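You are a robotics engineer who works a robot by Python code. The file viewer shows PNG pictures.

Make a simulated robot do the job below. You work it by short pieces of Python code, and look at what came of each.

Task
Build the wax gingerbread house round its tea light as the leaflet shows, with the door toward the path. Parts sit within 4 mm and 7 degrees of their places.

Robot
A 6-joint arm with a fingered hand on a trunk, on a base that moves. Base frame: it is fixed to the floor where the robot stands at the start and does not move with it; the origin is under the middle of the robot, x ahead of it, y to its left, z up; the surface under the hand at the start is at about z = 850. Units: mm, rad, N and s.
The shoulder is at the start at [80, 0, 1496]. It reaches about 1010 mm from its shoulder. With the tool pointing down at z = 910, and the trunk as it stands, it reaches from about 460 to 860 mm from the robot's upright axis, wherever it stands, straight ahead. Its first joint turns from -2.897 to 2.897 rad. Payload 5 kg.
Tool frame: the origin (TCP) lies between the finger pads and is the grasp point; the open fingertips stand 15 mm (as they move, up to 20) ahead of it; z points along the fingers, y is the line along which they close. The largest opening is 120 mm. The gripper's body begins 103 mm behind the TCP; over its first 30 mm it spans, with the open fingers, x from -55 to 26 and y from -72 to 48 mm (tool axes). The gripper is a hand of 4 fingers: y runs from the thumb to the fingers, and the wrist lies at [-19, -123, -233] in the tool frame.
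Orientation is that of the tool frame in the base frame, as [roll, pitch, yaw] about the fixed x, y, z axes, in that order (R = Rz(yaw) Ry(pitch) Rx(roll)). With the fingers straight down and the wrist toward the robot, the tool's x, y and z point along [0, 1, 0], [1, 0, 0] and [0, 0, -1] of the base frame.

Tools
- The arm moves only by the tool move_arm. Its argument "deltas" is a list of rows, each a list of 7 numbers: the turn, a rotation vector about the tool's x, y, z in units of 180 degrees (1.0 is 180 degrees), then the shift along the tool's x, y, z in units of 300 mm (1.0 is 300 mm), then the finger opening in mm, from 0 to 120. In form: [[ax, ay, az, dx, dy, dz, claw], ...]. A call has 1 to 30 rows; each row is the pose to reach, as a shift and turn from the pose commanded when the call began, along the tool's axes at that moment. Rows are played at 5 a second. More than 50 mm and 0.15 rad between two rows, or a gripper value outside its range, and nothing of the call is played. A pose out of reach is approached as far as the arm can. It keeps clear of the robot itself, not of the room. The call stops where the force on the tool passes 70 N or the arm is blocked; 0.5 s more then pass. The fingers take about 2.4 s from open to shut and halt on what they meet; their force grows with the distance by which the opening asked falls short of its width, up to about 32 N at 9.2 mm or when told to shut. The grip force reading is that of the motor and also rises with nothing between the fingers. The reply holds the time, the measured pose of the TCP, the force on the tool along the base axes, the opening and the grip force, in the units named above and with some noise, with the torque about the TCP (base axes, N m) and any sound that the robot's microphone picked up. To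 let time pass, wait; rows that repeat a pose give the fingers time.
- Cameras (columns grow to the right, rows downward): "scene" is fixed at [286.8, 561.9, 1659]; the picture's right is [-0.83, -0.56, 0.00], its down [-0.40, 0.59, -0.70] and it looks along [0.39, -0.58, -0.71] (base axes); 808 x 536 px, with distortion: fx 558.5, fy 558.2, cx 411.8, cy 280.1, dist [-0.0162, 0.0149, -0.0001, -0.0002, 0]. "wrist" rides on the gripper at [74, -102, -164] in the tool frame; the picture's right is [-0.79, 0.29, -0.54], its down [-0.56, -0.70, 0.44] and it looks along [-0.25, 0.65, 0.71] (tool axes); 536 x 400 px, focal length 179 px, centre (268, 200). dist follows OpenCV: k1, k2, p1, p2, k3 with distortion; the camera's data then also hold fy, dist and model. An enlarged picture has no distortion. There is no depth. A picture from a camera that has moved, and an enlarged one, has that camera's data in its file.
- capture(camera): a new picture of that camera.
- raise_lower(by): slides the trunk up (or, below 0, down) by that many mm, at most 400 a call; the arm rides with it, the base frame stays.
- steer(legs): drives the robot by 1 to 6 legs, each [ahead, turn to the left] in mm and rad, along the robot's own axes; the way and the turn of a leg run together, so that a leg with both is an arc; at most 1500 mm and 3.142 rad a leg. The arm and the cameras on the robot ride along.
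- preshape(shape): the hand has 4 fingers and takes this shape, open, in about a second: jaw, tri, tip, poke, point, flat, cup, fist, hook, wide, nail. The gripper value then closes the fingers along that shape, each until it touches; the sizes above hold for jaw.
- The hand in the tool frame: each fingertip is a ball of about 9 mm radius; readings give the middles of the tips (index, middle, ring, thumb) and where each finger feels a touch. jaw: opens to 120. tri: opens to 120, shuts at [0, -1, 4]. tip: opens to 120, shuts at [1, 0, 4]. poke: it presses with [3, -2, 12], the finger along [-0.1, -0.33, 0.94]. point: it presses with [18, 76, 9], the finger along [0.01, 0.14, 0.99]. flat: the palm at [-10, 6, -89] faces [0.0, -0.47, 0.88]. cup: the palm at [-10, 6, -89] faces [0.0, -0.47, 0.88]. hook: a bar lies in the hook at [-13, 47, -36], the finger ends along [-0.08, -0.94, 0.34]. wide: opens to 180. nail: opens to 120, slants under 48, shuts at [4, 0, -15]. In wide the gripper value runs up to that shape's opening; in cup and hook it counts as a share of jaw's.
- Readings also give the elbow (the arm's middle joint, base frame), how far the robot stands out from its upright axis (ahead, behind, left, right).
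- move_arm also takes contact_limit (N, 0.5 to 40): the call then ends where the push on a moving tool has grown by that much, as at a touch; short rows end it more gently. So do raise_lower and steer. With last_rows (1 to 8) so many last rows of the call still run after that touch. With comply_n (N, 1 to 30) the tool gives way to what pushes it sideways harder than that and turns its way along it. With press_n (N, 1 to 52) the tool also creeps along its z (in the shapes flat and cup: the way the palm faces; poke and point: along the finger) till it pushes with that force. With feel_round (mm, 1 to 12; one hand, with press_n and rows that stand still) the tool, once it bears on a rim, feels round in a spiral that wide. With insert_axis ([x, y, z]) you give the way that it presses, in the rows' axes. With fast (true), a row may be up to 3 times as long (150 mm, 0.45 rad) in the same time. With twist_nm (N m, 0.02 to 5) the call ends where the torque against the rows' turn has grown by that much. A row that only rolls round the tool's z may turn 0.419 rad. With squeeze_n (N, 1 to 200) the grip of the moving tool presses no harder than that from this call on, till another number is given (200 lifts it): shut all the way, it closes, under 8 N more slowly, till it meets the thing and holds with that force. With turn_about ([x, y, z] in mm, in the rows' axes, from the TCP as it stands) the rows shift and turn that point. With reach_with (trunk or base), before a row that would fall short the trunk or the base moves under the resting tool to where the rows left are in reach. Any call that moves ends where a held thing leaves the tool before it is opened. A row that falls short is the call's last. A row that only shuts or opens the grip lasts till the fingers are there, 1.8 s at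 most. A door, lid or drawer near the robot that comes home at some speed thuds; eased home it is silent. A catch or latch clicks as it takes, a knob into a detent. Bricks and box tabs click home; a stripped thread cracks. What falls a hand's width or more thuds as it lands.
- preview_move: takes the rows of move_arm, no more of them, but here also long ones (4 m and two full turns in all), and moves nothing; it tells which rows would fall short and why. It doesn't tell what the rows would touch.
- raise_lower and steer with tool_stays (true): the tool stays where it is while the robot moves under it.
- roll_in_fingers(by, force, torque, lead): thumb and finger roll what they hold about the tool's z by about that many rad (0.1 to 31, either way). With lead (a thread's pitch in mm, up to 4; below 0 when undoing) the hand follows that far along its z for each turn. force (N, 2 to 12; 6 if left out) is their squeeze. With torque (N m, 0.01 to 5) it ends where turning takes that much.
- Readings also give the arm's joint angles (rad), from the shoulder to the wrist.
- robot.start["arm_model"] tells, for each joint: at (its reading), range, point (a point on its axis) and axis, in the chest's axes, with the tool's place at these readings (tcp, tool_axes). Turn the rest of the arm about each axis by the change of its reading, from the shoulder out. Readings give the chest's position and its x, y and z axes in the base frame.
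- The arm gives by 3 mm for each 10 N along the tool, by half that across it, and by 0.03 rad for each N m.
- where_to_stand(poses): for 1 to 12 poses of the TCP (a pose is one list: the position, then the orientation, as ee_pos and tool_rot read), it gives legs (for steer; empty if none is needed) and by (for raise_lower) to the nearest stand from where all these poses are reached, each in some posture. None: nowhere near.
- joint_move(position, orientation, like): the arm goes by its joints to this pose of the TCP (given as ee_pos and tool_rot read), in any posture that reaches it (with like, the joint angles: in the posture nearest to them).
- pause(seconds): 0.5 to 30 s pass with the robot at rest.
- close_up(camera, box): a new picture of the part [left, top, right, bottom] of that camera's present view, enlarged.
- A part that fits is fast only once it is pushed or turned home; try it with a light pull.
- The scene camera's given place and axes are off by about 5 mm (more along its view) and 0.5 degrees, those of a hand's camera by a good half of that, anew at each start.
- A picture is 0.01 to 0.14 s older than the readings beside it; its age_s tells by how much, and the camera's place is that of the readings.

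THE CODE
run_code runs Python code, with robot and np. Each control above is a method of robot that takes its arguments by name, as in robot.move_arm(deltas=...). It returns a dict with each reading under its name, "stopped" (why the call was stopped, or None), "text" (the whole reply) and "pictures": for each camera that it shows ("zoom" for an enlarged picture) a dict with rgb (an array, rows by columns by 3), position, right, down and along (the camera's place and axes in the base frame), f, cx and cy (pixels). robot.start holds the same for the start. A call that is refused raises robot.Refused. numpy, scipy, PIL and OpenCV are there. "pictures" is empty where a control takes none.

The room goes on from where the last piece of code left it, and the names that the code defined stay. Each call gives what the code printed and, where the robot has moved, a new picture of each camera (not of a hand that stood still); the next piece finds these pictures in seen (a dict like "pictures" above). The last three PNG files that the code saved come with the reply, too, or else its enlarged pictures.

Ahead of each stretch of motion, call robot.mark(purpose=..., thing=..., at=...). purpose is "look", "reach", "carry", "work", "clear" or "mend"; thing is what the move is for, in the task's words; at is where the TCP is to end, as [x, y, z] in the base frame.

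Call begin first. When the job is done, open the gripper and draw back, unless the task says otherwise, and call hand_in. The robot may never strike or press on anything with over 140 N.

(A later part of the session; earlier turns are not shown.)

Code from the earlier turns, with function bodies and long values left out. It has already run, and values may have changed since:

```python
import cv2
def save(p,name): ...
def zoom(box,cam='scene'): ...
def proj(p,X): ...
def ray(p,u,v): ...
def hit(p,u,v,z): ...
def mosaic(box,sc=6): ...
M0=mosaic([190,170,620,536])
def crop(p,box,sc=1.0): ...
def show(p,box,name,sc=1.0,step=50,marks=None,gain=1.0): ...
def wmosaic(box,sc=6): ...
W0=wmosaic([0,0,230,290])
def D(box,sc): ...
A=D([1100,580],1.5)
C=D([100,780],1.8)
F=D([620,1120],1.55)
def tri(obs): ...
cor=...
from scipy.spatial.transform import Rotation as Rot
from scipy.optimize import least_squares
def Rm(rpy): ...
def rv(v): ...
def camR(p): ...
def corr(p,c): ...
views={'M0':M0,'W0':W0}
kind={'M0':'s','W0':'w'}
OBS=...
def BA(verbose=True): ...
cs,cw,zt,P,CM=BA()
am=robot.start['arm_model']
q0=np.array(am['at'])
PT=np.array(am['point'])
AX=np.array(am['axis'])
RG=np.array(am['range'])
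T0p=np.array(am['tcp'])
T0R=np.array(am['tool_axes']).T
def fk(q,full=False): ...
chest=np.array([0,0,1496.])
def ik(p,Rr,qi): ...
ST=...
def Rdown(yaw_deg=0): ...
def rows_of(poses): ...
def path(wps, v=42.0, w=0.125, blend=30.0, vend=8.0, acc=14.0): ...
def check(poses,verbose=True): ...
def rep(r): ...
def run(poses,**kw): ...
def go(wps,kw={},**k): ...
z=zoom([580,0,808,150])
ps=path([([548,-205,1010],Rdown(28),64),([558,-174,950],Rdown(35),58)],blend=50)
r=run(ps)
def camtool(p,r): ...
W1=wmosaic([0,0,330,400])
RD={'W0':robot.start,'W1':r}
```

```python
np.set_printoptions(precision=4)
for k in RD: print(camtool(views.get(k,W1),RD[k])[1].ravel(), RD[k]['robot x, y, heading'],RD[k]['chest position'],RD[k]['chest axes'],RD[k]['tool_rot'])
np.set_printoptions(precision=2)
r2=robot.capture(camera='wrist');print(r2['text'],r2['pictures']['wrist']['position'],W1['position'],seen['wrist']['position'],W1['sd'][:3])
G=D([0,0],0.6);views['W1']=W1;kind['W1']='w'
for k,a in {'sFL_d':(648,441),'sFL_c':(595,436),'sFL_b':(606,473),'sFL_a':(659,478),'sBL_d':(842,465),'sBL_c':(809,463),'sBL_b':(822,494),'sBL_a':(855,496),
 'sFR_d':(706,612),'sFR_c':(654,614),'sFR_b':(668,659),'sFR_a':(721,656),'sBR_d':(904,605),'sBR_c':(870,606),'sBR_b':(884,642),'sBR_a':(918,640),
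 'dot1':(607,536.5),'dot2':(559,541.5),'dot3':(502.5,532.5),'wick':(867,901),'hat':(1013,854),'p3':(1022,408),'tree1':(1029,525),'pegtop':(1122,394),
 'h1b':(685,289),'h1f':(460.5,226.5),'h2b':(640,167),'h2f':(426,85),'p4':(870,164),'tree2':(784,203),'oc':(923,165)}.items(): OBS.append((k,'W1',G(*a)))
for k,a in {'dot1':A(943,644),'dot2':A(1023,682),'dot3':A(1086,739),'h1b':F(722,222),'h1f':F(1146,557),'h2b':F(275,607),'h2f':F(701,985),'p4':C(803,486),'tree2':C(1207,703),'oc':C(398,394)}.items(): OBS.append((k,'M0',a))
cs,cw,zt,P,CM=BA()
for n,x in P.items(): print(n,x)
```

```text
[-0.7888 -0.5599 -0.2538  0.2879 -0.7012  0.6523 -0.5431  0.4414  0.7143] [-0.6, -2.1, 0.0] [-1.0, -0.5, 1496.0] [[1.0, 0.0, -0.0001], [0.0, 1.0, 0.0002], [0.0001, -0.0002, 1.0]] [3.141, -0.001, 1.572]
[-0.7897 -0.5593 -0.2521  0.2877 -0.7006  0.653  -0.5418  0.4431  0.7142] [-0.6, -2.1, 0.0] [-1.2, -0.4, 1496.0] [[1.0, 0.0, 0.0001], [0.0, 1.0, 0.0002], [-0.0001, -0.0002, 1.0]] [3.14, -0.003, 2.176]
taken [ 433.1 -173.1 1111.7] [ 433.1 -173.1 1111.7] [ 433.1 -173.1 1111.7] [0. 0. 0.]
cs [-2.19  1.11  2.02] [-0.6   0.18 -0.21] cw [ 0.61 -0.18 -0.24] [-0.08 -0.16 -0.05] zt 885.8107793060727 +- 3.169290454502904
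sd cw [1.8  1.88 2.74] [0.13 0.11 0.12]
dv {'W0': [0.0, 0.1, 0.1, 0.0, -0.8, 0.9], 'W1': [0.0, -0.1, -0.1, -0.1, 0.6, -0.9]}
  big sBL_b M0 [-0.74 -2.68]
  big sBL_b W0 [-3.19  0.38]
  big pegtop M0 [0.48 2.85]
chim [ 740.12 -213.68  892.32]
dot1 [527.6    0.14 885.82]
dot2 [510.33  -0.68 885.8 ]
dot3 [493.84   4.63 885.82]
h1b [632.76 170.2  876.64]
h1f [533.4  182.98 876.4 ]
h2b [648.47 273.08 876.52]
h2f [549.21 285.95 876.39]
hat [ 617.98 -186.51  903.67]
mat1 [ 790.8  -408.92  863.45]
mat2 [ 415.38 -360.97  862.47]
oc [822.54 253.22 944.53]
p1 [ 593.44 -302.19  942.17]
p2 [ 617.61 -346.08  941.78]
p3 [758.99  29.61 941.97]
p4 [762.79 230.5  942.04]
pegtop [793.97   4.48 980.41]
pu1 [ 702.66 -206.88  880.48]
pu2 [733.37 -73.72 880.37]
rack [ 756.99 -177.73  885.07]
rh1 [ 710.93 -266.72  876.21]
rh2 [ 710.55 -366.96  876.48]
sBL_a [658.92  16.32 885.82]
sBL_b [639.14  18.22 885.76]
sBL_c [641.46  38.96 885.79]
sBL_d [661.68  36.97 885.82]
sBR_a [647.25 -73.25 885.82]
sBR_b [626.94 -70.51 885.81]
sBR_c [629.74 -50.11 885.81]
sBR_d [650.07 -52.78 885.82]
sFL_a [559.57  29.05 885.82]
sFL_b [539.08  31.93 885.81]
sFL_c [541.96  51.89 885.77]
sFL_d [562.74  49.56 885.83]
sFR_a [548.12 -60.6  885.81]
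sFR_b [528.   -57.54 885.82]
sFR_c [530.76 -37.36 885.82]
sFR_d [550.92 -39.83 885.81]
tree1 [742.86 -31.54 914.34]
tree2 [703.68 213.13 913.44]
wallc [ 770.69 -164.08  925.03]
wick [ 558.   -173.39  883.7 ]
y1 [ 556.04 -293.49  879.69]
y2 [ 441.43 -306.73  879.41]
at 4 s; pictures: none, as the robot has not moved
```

```python
from scipy.ndimage import map_coordinates
def seg(a,b,n=None,trim=0.12):
    a=np.array(a,float);b=np.array(b,float);Ls=np.linalg.norm(b-a);n=n or int(np.clip(Ls/1.5,4,24))
    t=np.linspace(trim,1-trim,n)[:,None];return np.c_[a+(b-a)*t,np.tile((b-a)/Ls,(n,1))]
def circ(c,rad,Rr=np.eye(3),a0=0,a1=360,n=36):
    a=np.radians(np.linspace(a0,a1,n,endpoint=(a1-a0<360)));z=0*a
    return np.c_[np.array(c)+rad*np.c_[np.cos(a),np.sin(a),z]@Rr.T,np.c_[-np.sin(a),np.cos(a),z]@Rr.T]
def Rz(d): return rv([0,0,np.radians(d)])
def poly(pts,closed=True,**k):
    pts=list(pts);return np.vstack([seg(a,b,**k) for a,b in zip(pts,pts[1:]+(pts[:1] if closed else []))])
def rect(c,a,b,Rr,**k): return poly([np.array(c)+Rr@[sx*a/2,sy*b/2,0] for sx,sy in ((1,1),(-1,1),(-1,-1),(1,-1))],**k)
_G={}
def grads(p):
    key=id(p['rgb'])
    if key not in _G:
        if len(_G)>10: _G.pop(next(iter(_G)))
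        im=cv2.GaussianBlur(np.sqrt(p['rgb'].astype(np.float32)+4)*16,(0,0),1.0)
        _G[key]=(cv2.Sobel(im,cv2.CV_32F,1,0,ksize=3)/8,cv2.Sobel(im,cv2.CV_32F,0,1,ksize=3)/8,p['rgb'])
    return _G[key][:2]
def samp(im,uv):
    sh=uv.shape[:-1];u=uv.reshape(-1,2)
    return np.stack([map_coordinates(im[...,c],[u[:,1],u[:,0]],order=1,mode='constant') for c in range(3)],-1).reshape(*sh,3)
def pn(p,Em):
    u=proj(p,Em[:,:3]);t=proj(p,Em[:,:3]+0.1*Em[:,3:6])-u;t/=np.linalg.norm(t,axis=1)[:,None]+1e-12
    return u,np.c_[-t[:,1],t[:,0]],t
def resp(p,uv,n):
    gx,gy=grads(p);g=samp(gx,uv)*n[...,0:1]+samp(gy,uv)*n[...,1:2];return np.linalg.norm(g,axis=-1)
def meas(p,u,n,t,h=3):
    s=np.arange(-h,h+.01,0.25);sc=0
    for k in (-1.5,0,1.5): sc=sc+resp(p,u[:,None]+s[None,:,None]*n[:,None]+k*t[:,None],n[:,None])/3
    i=(sc*np.exp(-0.25*(s/h)**2)).argmax(1);N=np.arange(len(u))
    ok=(i>0)&(i<len(s)-1)&(sc[N,i]>2.0)
    w=np.maximum(sc-0.7*sc[N,i][:,None],0)*(np.abs(s[None]-s[i][:,None])<=1.5)
    return (w*s).sum(1)/(w.sum(1)+1e-9),ok
def shift_search(p,Em,Rg):
    u,n,t=pn(p,Em);g=np.arange(-Rg,Rg+1.);sh=np.stack(np.meshgrid(g,g),-1).reshape(-1,2)
    sc=np.sqrt(np.minimum(resp(p,u[None]+sh[:,None],n[None]),25)).mean(1);return sh[sc.argmax()]
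def locate(p,Em,Rg=10):
    u,n,t=pn(p,Em);H,Wd_=p['rgb'].shape[:2]
    if u.min()<6 or u[:,0].max()>Wd_-6 or u[:,1].max()>H-6: return None,0,0
    d=shift_search(p,Em,Rg);c=u.mean(0);s=0
    for h in (3,2.5):
        uu=u+d+s*(u-c);m,ok=meas(p,uu,n,t,h)
        if ok.sum()<8: return None,0,0
        Am=np.c_[n,((u-c)*n).sum(1)];w=ok*1.
        for it in range(4):
            x=np.linalg.lstsq(Am*w[:,None],m*w,rcond=None)[0];e=m-Am@x;w=ok/np.sqrt(1+(e/0.5)**2)
        d=d+x[:2];s+=x[2]
    return d,(ok&(np.abs(e)<0.8)).mean(),s
def overlay(p,Es,name,pad=40,maxw=900,sc=None,gain=1.0,ret=False):
    u=proj(p,np.vstack(Es)[:,:3]);l,t=np.floor(u.min(0)-pad);r_,b=np.ceil(u.max(0)+pad)
    sc=sc or min(4,maxw/max(r_-l,b-t));q=crop(p,[l,t,r_,b],sc);im=np.clip(q['rgb']*gain,0,255).astype(np.uint8).copy()
    for x,y in proj(q,np.vstack(Es)[:,:3]): cv2.circle(im,(int(round(x*16)),int(round(y*16))),16,(0,255,0),-1,cv2.LINE_AA,4)
    if ret: return im
    save(im,name)
def side(ims,name):
    H=max(i.shape[0] for i in ims);save(np.hstack([np.pad(i,((0,H-i.shape[0]),(0,4),(0,0))) for i in ims]),name)
YAW=-7.35;RH=Rz(YAW)
for s in ('BL','BR','FL','FR'): P['s'+s]=np.mean([P['s%s_%s'%(s,c)] for c in 'abcd'],0)
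P['sWell']=np.mean([P['s'+s] for s in ('BL','BR','FL','FR')],0);print(P['sWell'])
P['tea']=P['wick']-[0,0,4.5]
FE={**{'s'+s:(lambda c:rect(c,20.5,20.5,RH)) for s in ('BL','BR','FL','FR')},'sWell':lambda c:circ(c,20.5),
    **{'dot%d'%i:(lambda c:circ(c,5.8)) for i in (1,2,3)},**{k:(lambda c:circ(c,4.3)) for k in ('h1b','h1f','h2b','h2f','rh1','rh2')},'tea':lambda c:circ(c,19)}
def autoobs(v,names=None,Rg=10,thr=0.7,verbose=True):
    global OBS
    p=CM[v] if v in CM else corr(views[v],cw if kind[v]=='w' else cs);out=[]
    for k in names or FE:
        if (P[k]-p['position'])@p['along']<50: continue
        d,q,s=locate(p,FE[k](P[k]),Rg)
        if d is None or q<thr: continue
        OBS=[o for o in OBS if not(o[0]==k and o[1]==v)]+[(k,v,proj(p,P[k])[0]+d)]
        out.append('%s(%.1f,%.1f q%.2f s%.3f)'%(k,*d,q,s))
    if verbose: print(v,' '.join(out))
for v in ('M0','W0','W1'): autoobs(v)
side([overlay(CM[v],[FE[k](P[k]) for k in ('sBL','sBR','sFL','sFR','sWell','dot1','dot2','dot3')],'',maxw=750,ret=True) for v in ('M0','W1')],'a.png')
side([overlay(CM[v],[FE['tea'](P['tea'])],'',maxw=450,ret=True) for v in ('M0','W0','W1')],'b.png')
```

```text
[594.77 -10.57 885.81]
M0 sBL(-0.1,0.8 q1.00 s0.014) sBR(-0.5,-0.0 q1.00 s0.012) sFL(-0.3,0.3 q1.00 s0.011) sFR(0.2,0.5 q1.00 s0.011) sWell(-0.0,0.4 q1.00 s-0.042) dot1(-0.3,-0.0 q1.00 s0.010) dot2(-0.3,0.0 q1.00 s0.012) dot3(-0.1,-0.1 q1.00 s0.012) h1b(-0.1,-0.3 q1.00 s-0.076) h1f(-0.6,-0.8 q1.00 s-0.067) h2b(-0.5,-0.3 q1.00 s-0.076) h2f(-0.7,-0.6 q1.00 s-0.064) rh1(-0.0,0.1 q1.00 s-0.079) rh2(-0.2,0.5 q1.00 s-0.092) tea(-0.6,-0.6 q1.00 s-0.001)
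W0 sBR(-0.5,-0.2 q1.00 s0.015) rh1(0.1,-0.4 q1.00 s-0.091) rh2(0.1,-0.6 q1.00 s-0.088) tea(-1.5,-2.1 q0.94 s-0.001)
W1 sBL(-0.4,-1.0 q1.00 s0.010) sBR(0.8,-0.9 q1.00 s0.014) sFL(0.0,-0.0 q1.00 s0.013) sFR(-0.2,-0.3 q1.00 s0.014) sWell(0.1,-0.7 q1.00 s-0.041) dot1(-0.0,-0.7 q1.00 s0.010) dot2(-0.1,-0.7 q1.00 s0.010) dot3(-0.0,0.1 q1.00 s0.010) h1b(-0.2,-0.4 q1.00 s-0.094) h1f(-0.4,-0.8 q1.00 s-0.077) h2b(-0.6,-0.7 q1.00 s-0.103) h2f(-1.0,-0.6 q1.00 s-0.083) tea(2.7,-3.2 q0.94 s0.002)
at 4 s; pictures: a.png, b.png
```

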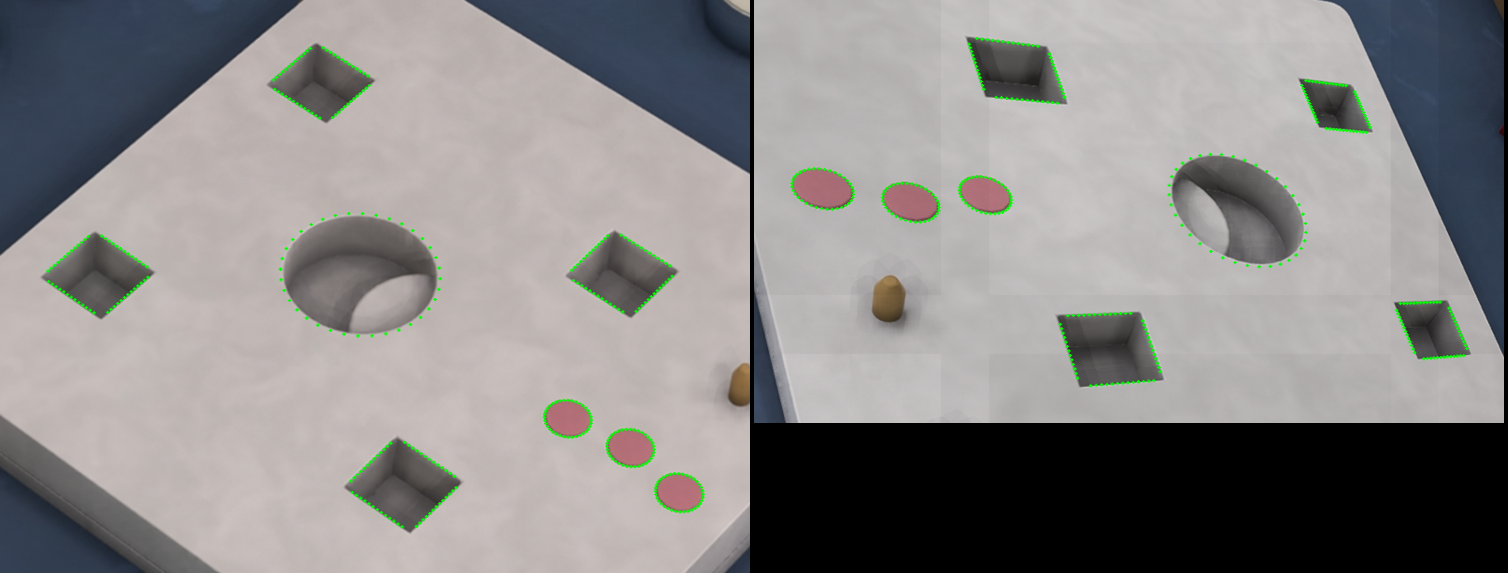

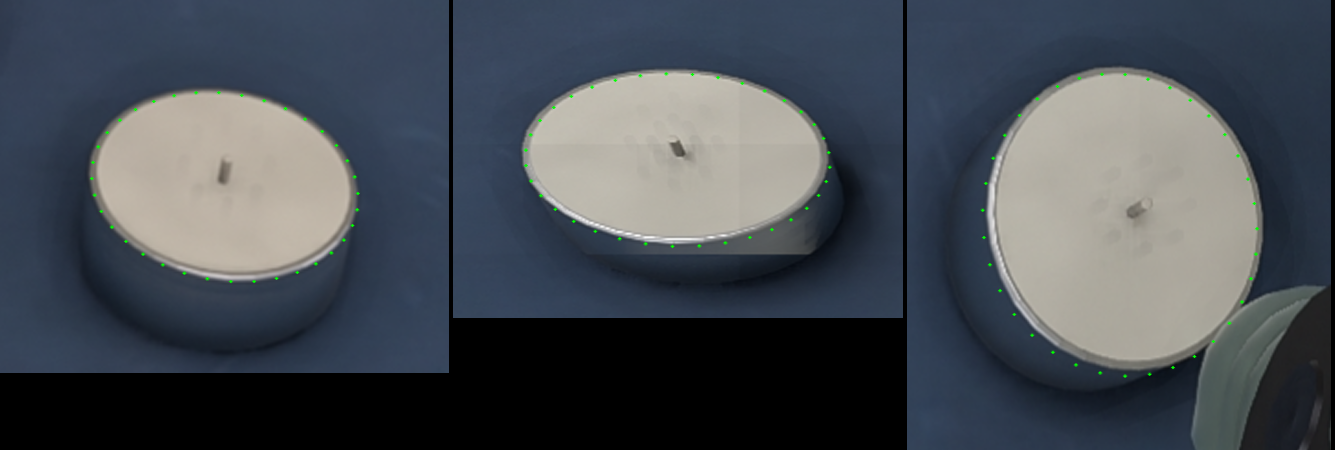

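```python
FE={**{'s'+s:(lambda c:rect(c,20.75,20.75,RH)) for s in ('BL','BR','FL','FR')},'sWell':lambda c:circ(c,19.65),
    **{'dot%d'%i:(lambda c:circ(c,5.86)) for i in (1,2,3)},**{k:(lambda c:circ(c,3.96)) for k in ('h1b','h1f','h2b','h2f','rh1','rh2')},'tea':lambda c:circ(c,19)}
OBS=[o for o in OBS if not (o[0][0]=='s' and '_' in o[0])]
cs,cw,zt,P,CM=BA()
print({k:P[k].round(2).tolist() for k in FE})
def sync():
    r=ST['last'];ST['p']=np.array(r['ee_pos']);ST['R']=Rm(r['tool_rot'])
sync()
c=P['tea'];Rg_=Rdown(35);tgt=np.r_[c[:2],c[2]+1.5]-Rg_[:,1]*1.0
robot.mark(purpose='reach',thing='tea light',at=tgt.tolist())
r=go([(tgt,Rg_,52)],v=25)
print(r['fingertips'])
def addview(name,box=[60,0,340,330],names=None):
    views[name]=wmosaic(box);kind[name]='w';RD[name]=ST['last'];CM[name]=corr(views[name],cw)
    print('camtool',camtool(views[name],ST['last'])[0])
    autoobs(name,names,Rg=14)
addview('W2')
show(views['W2'],[800,900,1600,1800],'a.png',1,0)
z=zoom([440,200,575,290]);save(z,'b.png')
```

```text
cs [-1.92  1.43  0.47] [-0.6   0.16 -0.22] cw [ 0.6   0.06 -0.46] [-0.12 -0.11 -0.06] zt 885.1619356349531 +- 3.278643001185676
sd cw [1.84 1.88 2.93] [0.15 0.12 0.13]
dv {'W0': [-0.0, 0.0, 0.1, 0.2, -0.1, 0.9], 'W1': [0.0, -0.0, -0.1, -0.3, 0.0, -1.0]}
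  big pegtop M0 [0.46 2.69]
{'sBL': [650.41, 27.88, 885.16], 'sBR': [638.94, -61.85, 885.16], 'sFL': [550.87, 40.66, 885.15], 'sFR': [539.4, -48.92, 885.16], 'sWell': [594.89, -10.52, 885.16], 'dot1': [527.62, 0.19, 885.17], 'dot2': [510.29, -0.62, 885.17], 'dot3': [493.75, 4.56, 885.16], 'h1b': [632.92, 170.45, 875.93], 'h1f': [533.41, 183.26, 875.84], 'h2b': [648.65, 273.61, 875.78], 'h2f': [549.18, 286.44, 875.66], 'rh1': [711.41, -267.26, 875.5], 'rh2': [711.1, -367.56, 875.72], 'tea': [558.41, -173.47, 879.29]}
t 5.5 pos [557.3, -176.4, 881.5] err [-0.3 -2.4  0.7] [-0.06 -0.22  0.13] F [0.0, 0.2, 0.5] T [-0.01, 0.02, 0.01] open 52.2 gf 0.0 
   | joints allow a turn about the tool's z of: [3.142, -1.92]
[[11.1, 35.5, 4.4], [-11.1, 34.8, 5.4], [-33.0, -7.4, -64.6], [0.1, -36.0, 4.5]]
camtool [  73.65 -101.11 -164.68]
W2 sBL(2.1,-10.8 q1.00 s-0.001) sBR(3.0,-11.0 q1.00 s0.006) sFL(-0.6,-13.8 q1.00 s0.005) sFR(0.1,-13.3 q1.00 s0.008) sWell(1.3,-12.0 q1.00 s0.007) dot1(-1.0,-15.0 q1.00 s0.007) dot2(-1.7,-15.7 q1.00 s0.008) dot3(-2.8,-16.7 q1.00 s0.008) h1b(0.5,-11.4 q1.00 s-0.007) h1f(-1.9,-14.5 q1.00 s0.010) h2b(0.1,-11.1 q1.00 s-0.015) tea(3.7,-9.7 q0.86 s0.014)
at 6 s; pictures: scene, wrist, a.png, b.png
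```

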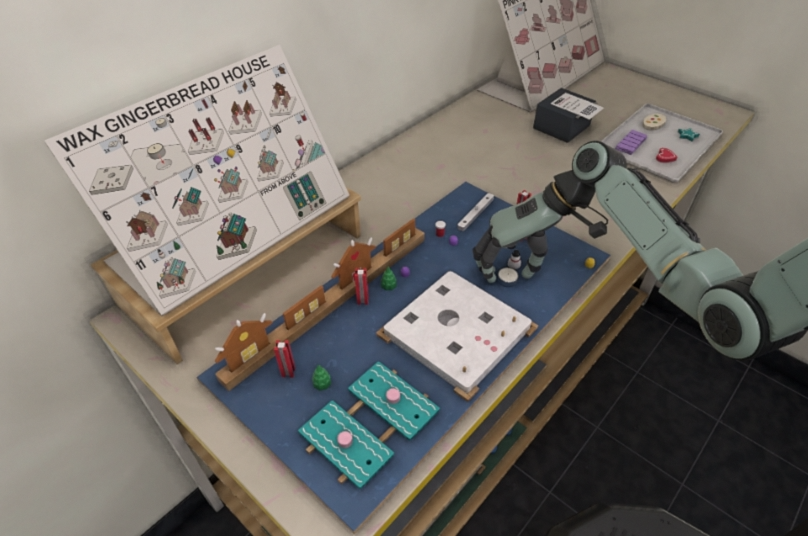

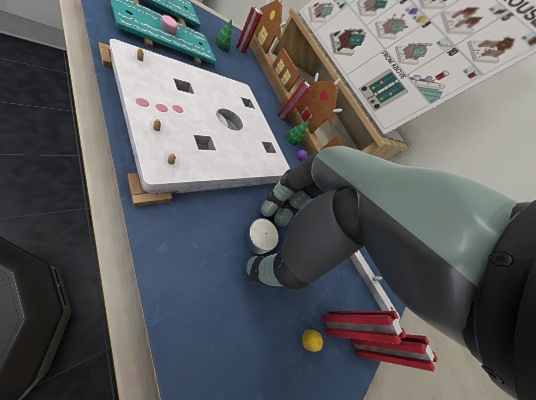

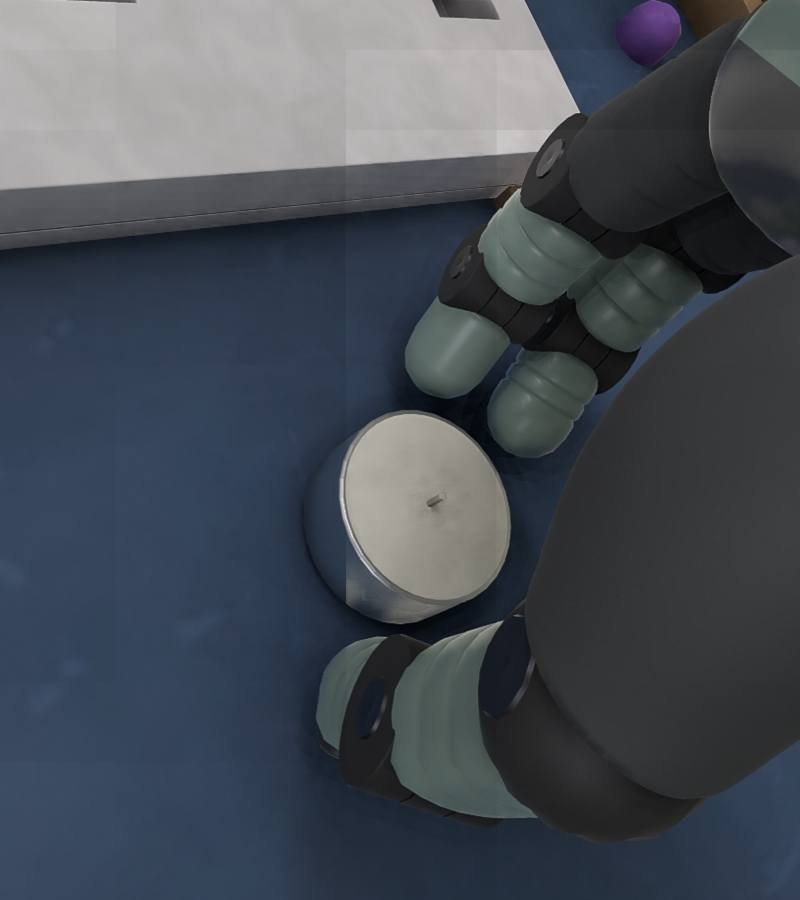

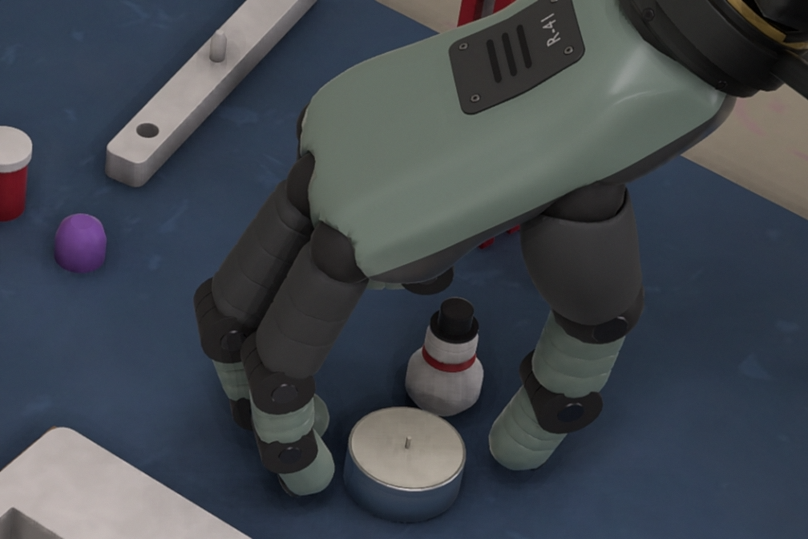

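```python
z=zoom([200,150,300,225],'wrist');print(z['position'],views['W2']['position'],views['W2']['sd'][:3])
r=robot.pause(seconds=0.5);rep(r)
z=zoom([200,150,300,225],'wrist');print(z['position'],camtool(z,r)[0])
for k,rr in list(RD.items())+[('now',r)]:
    a,b=fk(np.array(rr['joint angles']));print(k,rr['joint angles'],a+rr['chest position']-np.array(rr['ee_pos']),np.degrees(Rot.from_matrix(b@Rm(rr['tool_rot']).T).as_rotvec()),rr['chest position'],rr['robot x, y, heading'])
def pnp(v,prior=(3,.01)):
    ob=[(P[k],uv) for k,vv,uv in OBS if vv==v and k in FE and k!='tea'];X=np.array([o[0] for o in ob]);U=np.array([o[1] for o in ob])
    p=corr(views[v],cw)
    s=least_squares(lambda c:np.r_[(proj(corr(p,c),X)-U).ravel()/0.4,c[:3]/prior[0],c[3:]/prior[1]],np.zeros(6))
    q=corr(p,s.x);print(v,'dpos',q['position']-p['position'],'drot',np.degrees(camR(p)@s.x[3:]),'rms',np.std(s.fun[:-6])*.4);return q
pnp('W1');pnp('W2');
```

```text
[ 431.6 -174.2 1045.7] [ 431.6 -174.2 1045.7] [0. 0. 0.]
t 6.0 pos [557.4, -176.4, 881.8] err [-0.2 -2.4  1. ] [-0.15 -0.29  0.13] F [-0.1, -0.1, 0.1] T [-0.01, 0.0, 0.0] open 51.9 gf 0.0 
   | mean force: [-0.58, -0.12, 0.16]
[ 431.6 -174.1 1046. ] [  73.46 -101.13 -164.83]
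W0 [1.061, 0.768, 0.0, 1.433, 0.571, -1.806, -0.812] [-1.09  0.41  0.29] [-0.1   0.   -0.04] [-1.0, -0.5, 1496.0] [-0.6, -2.1, 0.0]
W1 [0.59, 0.237, 0.0, 1.662, 0.597, -1.62, -1.079] [-1.03 -0.88  1.19] [-0.09 -0.05  0.04] [-1.2, -0.4, 1496.0] [-0.6, -2.1, 0.0]
W2 [0.595, 0.218, 0.0, 1.487, 0.602, -1.464, -1.201] [-1.28  0.6  -0.27] [-0.03  0.08  0.03] [-1.2, -0.2, 1496.0] [-0.6, -2.1, 0.0]
now [0.593, 0.218, 0.0, 1.489, 0.602, -1.464, -1.201] [-0.56  1.2   0.17] [-0.    0.05  0.15] [-1.1, -0.3, 1496.0] [-0.6, -2.1, 0.0]
W1 dpos [ 0.03 -0.02 -0.21] drot [-0.01  0.02  0.02] rms 0.12766268587571192
W2 dpos [ 0.51 -1.53 -2.31] drot [0.07 0.12 0.03] rms 0.1720059705644495
at 6 s; pictures: scene, wrist, 112_zoom.png, 114_zoom.png
```

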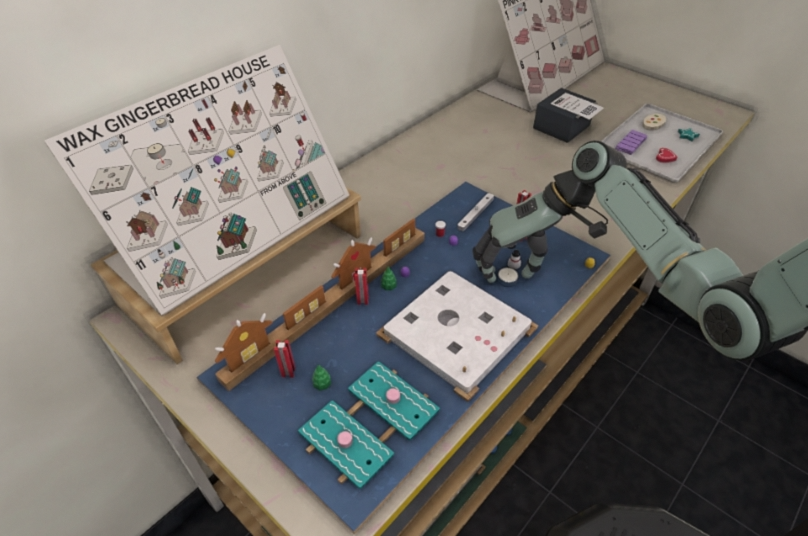

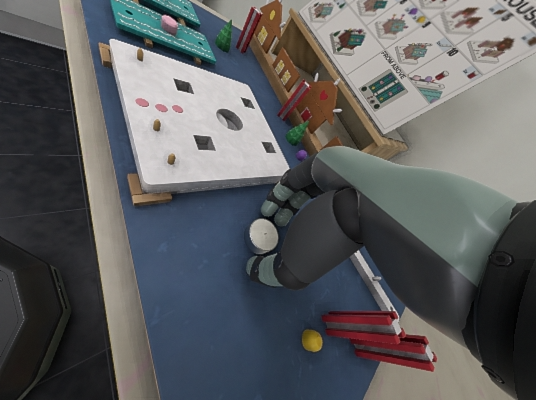

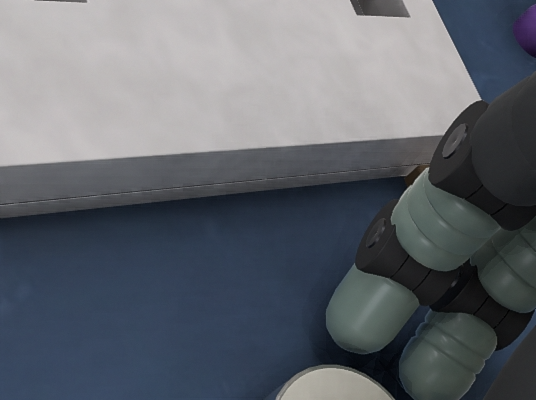

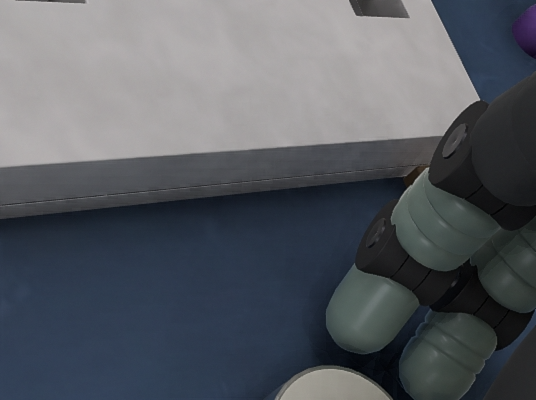

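```python
sync()
Rt=ST['R'];p1=ST['p']+Rt@[1.8,0.8,-0.3]
r=run([(p1,Rt,44),(p1,Rt,0),(p1,Rt,0)],squeeze_n=7)
print(r['fingertips']);print(r['text'][-400:])
addview('W3',[100,30,320,300])
show(views['W3'],[700,900,1300,1600],'a.png',1,0)
```

```text
t 8.1 pos [557.4, -173.3, 882.5] err [0.4 1.2 0.4] [0.09 0.07 0.  ] F [0.3, 0.4, 0.8] T [-0.02, 0.0, -0.03] open 31.1 gf 4.8 
   | mean force: [-0.02, 0.11, 0.25]
   | touch: [[7.6, 18.3, 5.1], [-6.4, 17.1, 5.3], -, [1.1, -17.5, 4.7]]
   | joints allow a turn about the tool's z of: [3.142, -1.92]
[[11.0, 24.7, 5.1], [-10.9, 22.7, 5.4], [-33.2, -8.6, -72.9], [0.1, -25.5, 2.9]]
17.5, 4.7]]
joint angles: [0.59, 0.215, 0.0, 1.497, 0.6, -1.464, -1.196]
elbow: [183.9, -65.6, 1104.8]
joints allow a turn about the tool's z of: [3.142, -1.92]
trunk travel left (down, up): [-775.0, 65.0]
robot x, y, heading: [-0.6, -2.1, 0.0]
stands out: [627.0, 296.0, 338.0, 338.0]
chest position: [-1.0, -0.3, 1496.0]
chest axes: [[1.0, 0.0, -0.0001], [0.0, 1.0, 0.0001], [0.0001, -0.0001, 1.0]]
camtool [  73.47 -101.72 -163.89]
W3 sBL(-3.9,-10.1 q1.00 s0.000) sBR(-3.6,-10.5 q1.00 s0.006) sFL(-7.2,-13.3 q1.00 s0.007) sFR(-6.8,-12.8 q1.00 s0.009) sWell(-5.1,-11.4 q1.00 s0.008) dot1(-7.8,-14.4 q1.00 s0.008) dot2(-8.8,-15.2 q1.00 s0.009) dot3(-10.2,-16.1 q1.00 s0.010) h1b(-5.4,-11.6 q1.00 s-0.002)
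at 8 s; pictures: scene, wrist, a.png
```

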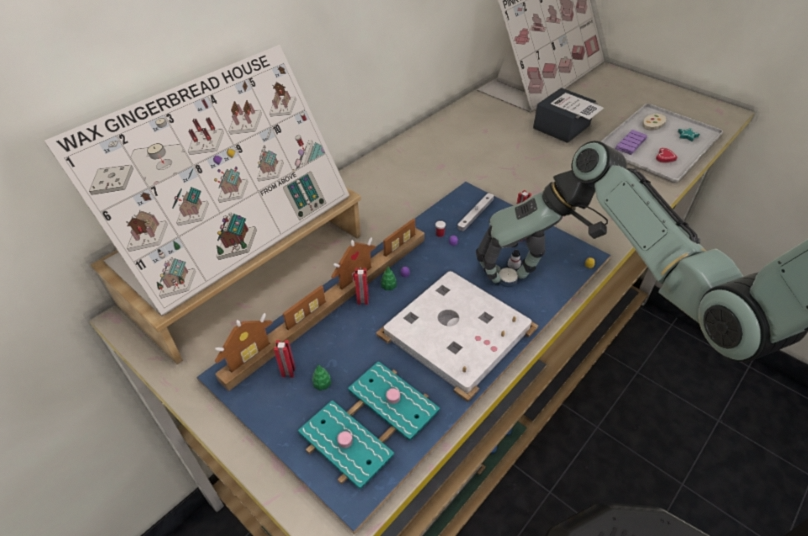

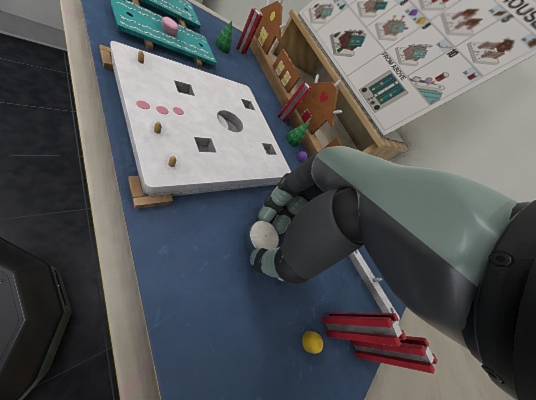

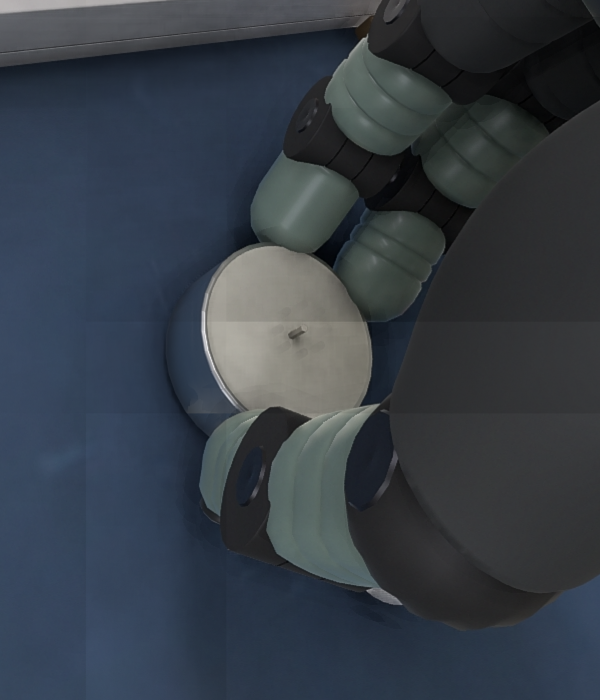

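```python
CT_p=np.mean([camtool(views[k],RD[k])[0] for k in RD],0);CT_R=Rot.from_matrix([camtool(views[k],RD[k])[1] for k in RD]).mean().as_matrix()
CT_p=CT_p+CT_R@cw[:3];CT_R=CT_R@rv(cw[3:]);print(CT_p)
def toolpose(p):
    Rt=camR(p)@CT_R.T;return p['position']-Rt@CT_p,Rt
def fit(model,x0,cams,sig=None,hs=(6,4,3,2.5),verbose=True):
    # model(x,cam,i)->edge samples ; generic edge fit
    x=np.array(x0,float);x0=x.copy()
    for h in hs:
        T=[]
        for i,p in enumerate(cams):
            Em=model(x,p,i);u,n,t=pn(p,Em);m,ok=meas(p,u,n,t,h);T.append((u+n*m[:,None],n,ok))
        def f(x):
            rr=[((proj(p,model(x,p,i)[:,:3])-T[i][0])*T[i][1]).sum(1)*T[i][2]/0.6 for i,p in enumerate(cams)]
            if sig is not None: rr.append((x-x0)/np.array(sig))
            return np.concatenate(rr)
        s=least_squares(f,x,loss='cauchy',f_scale=max(1,h/2.5),x_scale='jac');x=s.x
    oks=np.concatenate([t[2] for t in T]);e=s.fun[:len(oks)]*0.6
    sd=np.sqrt(np.diag(np.linalg.pinv(s.jac.T@s.jac)))
    if verbose: print('fit',x,'sd',sd,'inl %.2f'%((np.abs(e)<1)&oks).mean())
    return x
for v in ('W2','W3'):
    CM[v]=pnp(v);tp,tR=toolpose(CM[v]);print(v,tp,tp-RD[v]['ee_pos'],np.degrees(Rot.from_matrix(tR@Rm(RD[v]['tool_rot']).T).as_rotvec()))
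    x=fit(lambda x,p,i:circ(x[:3],19,n=72),P['tea'],[CM[v]],[3,3,.3]);print('tea in tool',tR.T@(x-tp))
overlay(CM['W3'],[circ(x,19)],'a.png',maxw=500)
z=zoom([475,240,545,300]);save(z,'b.png')
```

```text
[  72.33 -101.89 -164.53]
W2 dpos [ 0.51 -1.53 -2.31] drot [0.07 0.12 0.03] rms 0.1720059705644495
W2 [ 557.65 -176.71  879.87] [ 0.35 -0.31 -1.63] [0.03 0.05 0.02]
fit [ 557.76 -173.48  880.33] sd [0.14 0.03 0.17] inl 0.89
tea in tool [ 2.57  1.95 -0.46]
W3 dpos [ 0.72 -1.95 -1.35] drot [-0.01 -0.02 -0.06] rms 0.18841330463461525
W3 [ 557.58 -174.59  881.05] [ 0.18 -1.29 -1.45] [0.01 0.04 0.01]
fit [ 557.3  -173.6   880.61] sd [0.17 0.04 0.22] inl 0.61
tea in tool [0.97 0.34 0.44]
at 8 s; pictures: a.png, b.png
```

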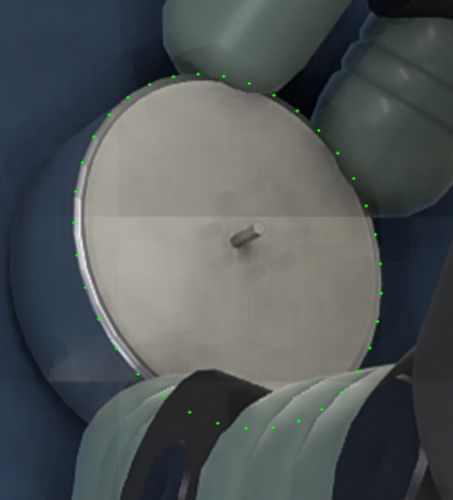

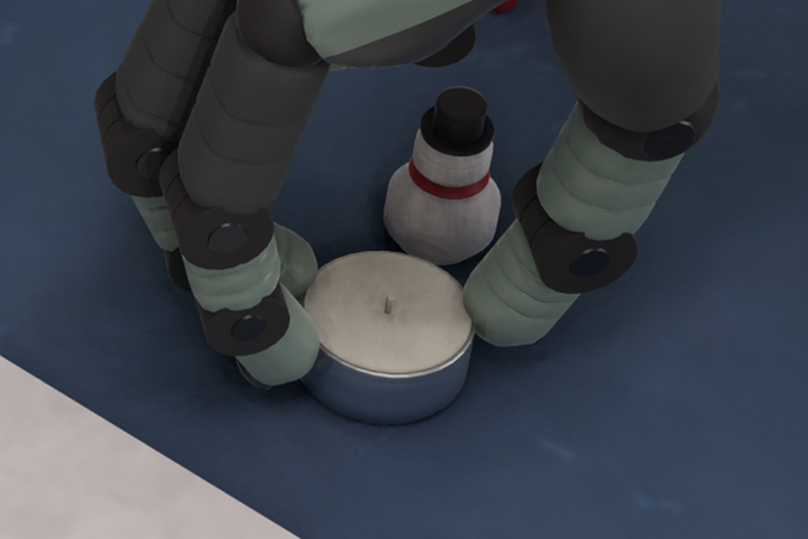

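```python
HELD=tR.T@(np.array([557.9,-173.6,880.0])-tp)
sync();Rt=Rdown(20)
hov=np.r_[P['sWell'][:2],912]-Rt@np.r_[HELD[:2],0]
robot.mark(purpose='carry',thing='tea light',at=[595,-10.5,897])
r=go([(ST['p']+[0,0,52],ST['R'],0),(hov+[0,0,22],Rt,0),(hov,Rt,0)],v=36,blend=22)
print(r['fingertips'])
addview('W4',[100,60,340,340])
CM['W4']=pnp('W4');tp,tR=toolpose(CM['W4']);print(tp-r['ee_pos'])
x=fit(lambda x,p,i:circ(x[:3],19,n=72),tp+tR@HELD,[CM['W4']],[2,2,.3]);print('tea',x,'in tool',tR.T@(x-tp),HELD)
overlay(CM['W4'],[circ(x,19),FE['sWell'](P['sWell'])],'a.png',maxw=700,pad=120)
S=mosaic([400,270,500,350]);overlay(corr(S,cs),[circ(x,19),FE['sWell'](P['sWell'])],'b.png',maxw=700,pad=100)
```

```text
t 10.3 pos [593.9, -12.1, 911.8] err [-0.4 -0.7 -0.2] [-0.25  0.19  0.01] F [0.2, 0.5, 0.1] T [-0.04, 0.01, -0.03] open 31.0 gf 7.1 
   | touch: [[7.8, 19.1, 5.1], [-7.5, 17.3, 4.4], -, [0.5, -17.8, 3.8]]
   | joints allow a turn about the tool's z of: [2.269, -1.92]
[[12.6, 25.2, 4.2], [-11.4, 23.4, 3.0], [-32.5, -4.5, -78.3], [0.1, -25.5, 2.9]]
camtool [  72.28 -102.39 -163.35]
W4 sBL(2.4,2.9 q0.77 s0.007) sFL(1.7,5.0 q1.00 s0.010) sFR(3.4,7.9 q1.00 s0.008) dot1(2.5,7.5 q1.00 s0.009) dot2(2.3,8.5 q1.00 s0.009) dot3(1.7,9.8 q0.97 s0.009) h1b(1.1,1.7 q1.00 s0.022) h2b(0.4,0.5 q1.00 s0.015)
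W4 dpos [ 0.49  1.07 -0.84] drot [-0.01 -0.05 -0.  ] rms 0.19894268211272573
[ 0.16  0.62 -1.32]
fit [599.18 -11.92 903.27] sd [0.22 0.05 0.27] inl 0.65
tea [599.18 -11.92 903.27] in tool [-2.15  4.69  7.2 ] [0.63 0.83 1.05]
at 10 s; pictures: scene, wrist, a.png, b.png
```

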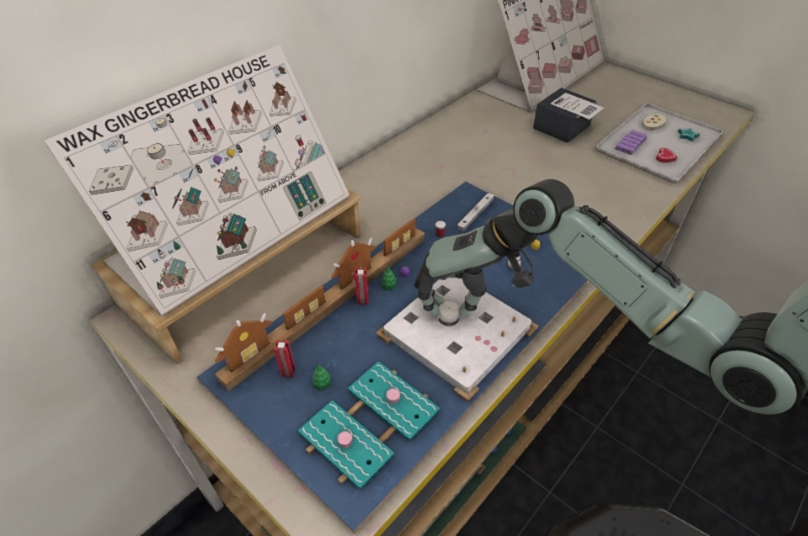

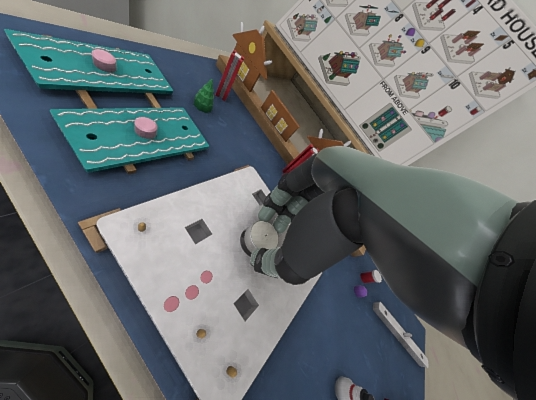

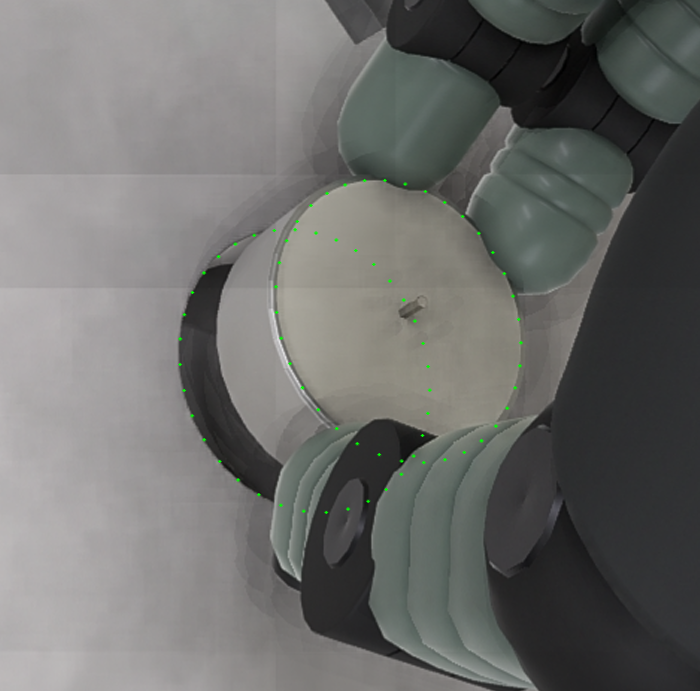

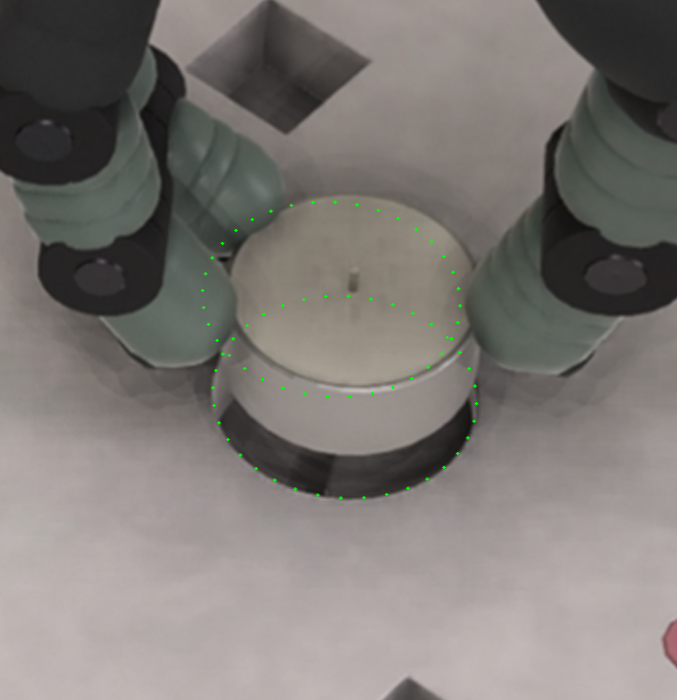

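```python
Sc=corr(S,cs)
def facing(c,rad,p,Rr=np.eye(3),half=75,n=30,back=False):
    d=Rr.T@(p['position']-c);a=np.degrees(np.arctan2(d[1],d[0]))+(180 if back else 0);return circ(c,rad,Rr,a-half,a+half,n)
def teamodel(x,p,i):
    c=x[:3];Rr=rv([x[5],x[6],0])
    return np.vstack([circ(c,x[3],Rr,n=60),facing(c-Rr[:,2]*x[4],19,p,Rr,65)])
x=fit(teamodel,np.r_[tp+tR@HELD,18.4,16,0,0],[CM['W4'],Sc],[2,2,2,.5,1,.02,.02])
print(x[:3]-P['sWell'],tR.T@(x[:3]-tp))
side([overlay(p,[teamodel(x,p,0)],'',maxw=550,ret=True) for p in (CM['W4'],Sc)],'a.png')
# depth of well and sockets from the first scene view
Mc=CM['M0']
for nm,top,bot in (('BL',A(335,404),A(337,455)),('FR',A(1003,402),A(997,451)),('FL',A(724,668),A(722,721))):
    X=hit(Mc,*top,zt);s=least_squares(lambda d:proj(Mc,X-[0,0,d[0]])[0]-bot,[10]);print(nm,s.x,s.fun)
X=hit(Mc,*A(676,384),zt);s=least_squares(lambda d:proj(Mc,X-[0,0,d[0]])[0][1]-A(676,433)[1],[10]);print('well',s.x)
```

```text
fit [594.76 -10.44 909.38  18.06  14.81  -0.03  -0.02] sd [0.05 0.05 0.09 0.04 0.07 0.   0.  ] inl 0.75
[-0.12  0.08 24.21] [0.74 1.03 1.1 ]
BL [15.99] [-1.5  -0.01]
FR [15.3] [-0.95 -0.14]
FL [16.78] [-2.05 -0.2 ]
well [15.36]
at 10 s; pictures: a.png
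```

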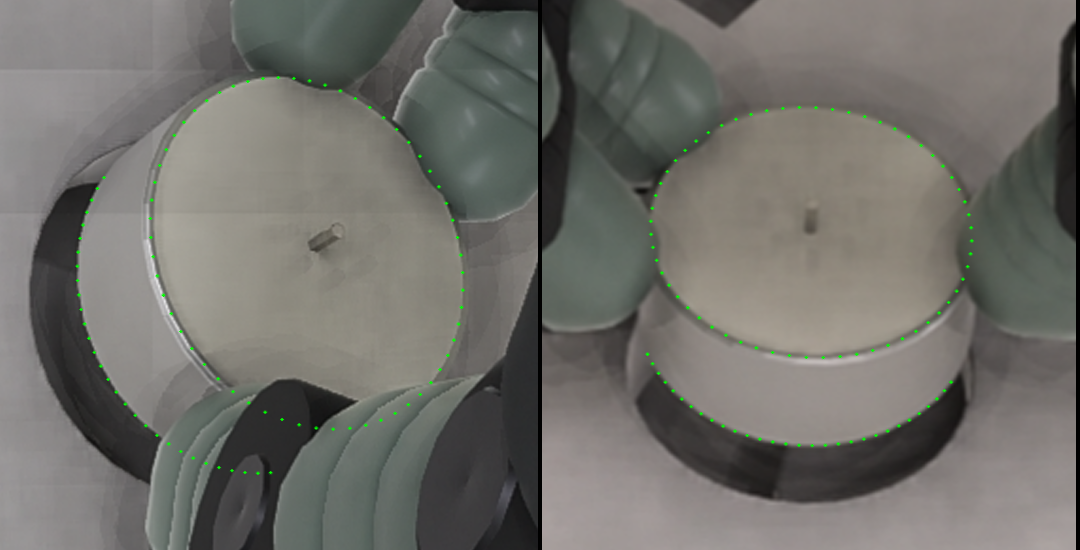

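```python
sync();p0=ST['p'].copy();Rt=ST['R']
r=run([(p0+[0,0.15,-d],Rt,0) for d in (4,8,10.5,13,15,17,19)],contact_limit=3)
print(p0-r['ee_pos'])
def look(name,box=[100,60,340,340],sbox=[400,250,520,350]):
    global Wc,Sc,tp,tR
    views[name]=wmosaic(box);kind[name]='w';RD[name]=ST['last'];CM[name]=corr(views[name],cw)
    autoobs(name,None,Rg=16,verbose=False)
    CM[name]=Wc=pnp(name);tp,tR=toolpose(Wc);print(' n',[o[0] for o in OBS if o[1]==name],'tool',tp,'- ee',tp-ST['last']['ee_pos'])
    if sbox: Sc=corr(mosaic(sbox),cs)
del FE['tea']
look('W5')
x=fit(lambda x,p,i:circ(x[:3],18.06,rv([x[3],x[4],0]),n=60),np.r_[tp+tR@[.74,1.03,1.1],0,0],[Wc,Sc],[2,2,2,.03,.03]);print(x[:3]-P['sWell'])
side([overlay(p,[circ(x[:3],18.06)],'',maxw=500,pad=70,ret=True) for p in (Wc,Sc)],'a.png')
```

```text
t 11.9 pos [593.7, -11.7, 898.6] err [0. 0. 0.] [0. 0. 0.] F [0.2, 0.3, 0.2] T [-0.03, -0.02, -0.01] open 31.3 gf 7.3 STOP stopped in row 6: the force on the tool changed by as much as was asked; the commanded pose now lies on the row's line, as far along as the tool got
   | touch: [[9.4, 19.4, 5.2], [-6.9, 16.9, 3.9], -, [1.6, -18.5, 5.5]]
   | joints allow a turn about the tool's z of: [2.443, -2.443]
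   | stopped in row 6: the force on the tool changed by as much as was asked; the commanded pose now lies on the row's line, as far along as the tool got
[ 0.2 -0.4 13.2]
W5 dpos [-0.29  1.45 -1.6 ] drot [ 0.05 -0.09 -0.08] rms 0.24700284505519032
 n ['sBL', 'sFL', 'sFR', 'dot1', 'dot2', 'dot3', 'h1b'] tool [594.03 -10.72 897.36] - ee [ 0.33  0.98 -1.24]
fit [594.74  -9.66 896.26  -0.03  -0.02] sd [0.07 0.05 0.1  0.   0.  ] inl 0.63
[-0.15  0.86 11.1 ]
at 12 s; pictures: scene, wrist, a.png
```

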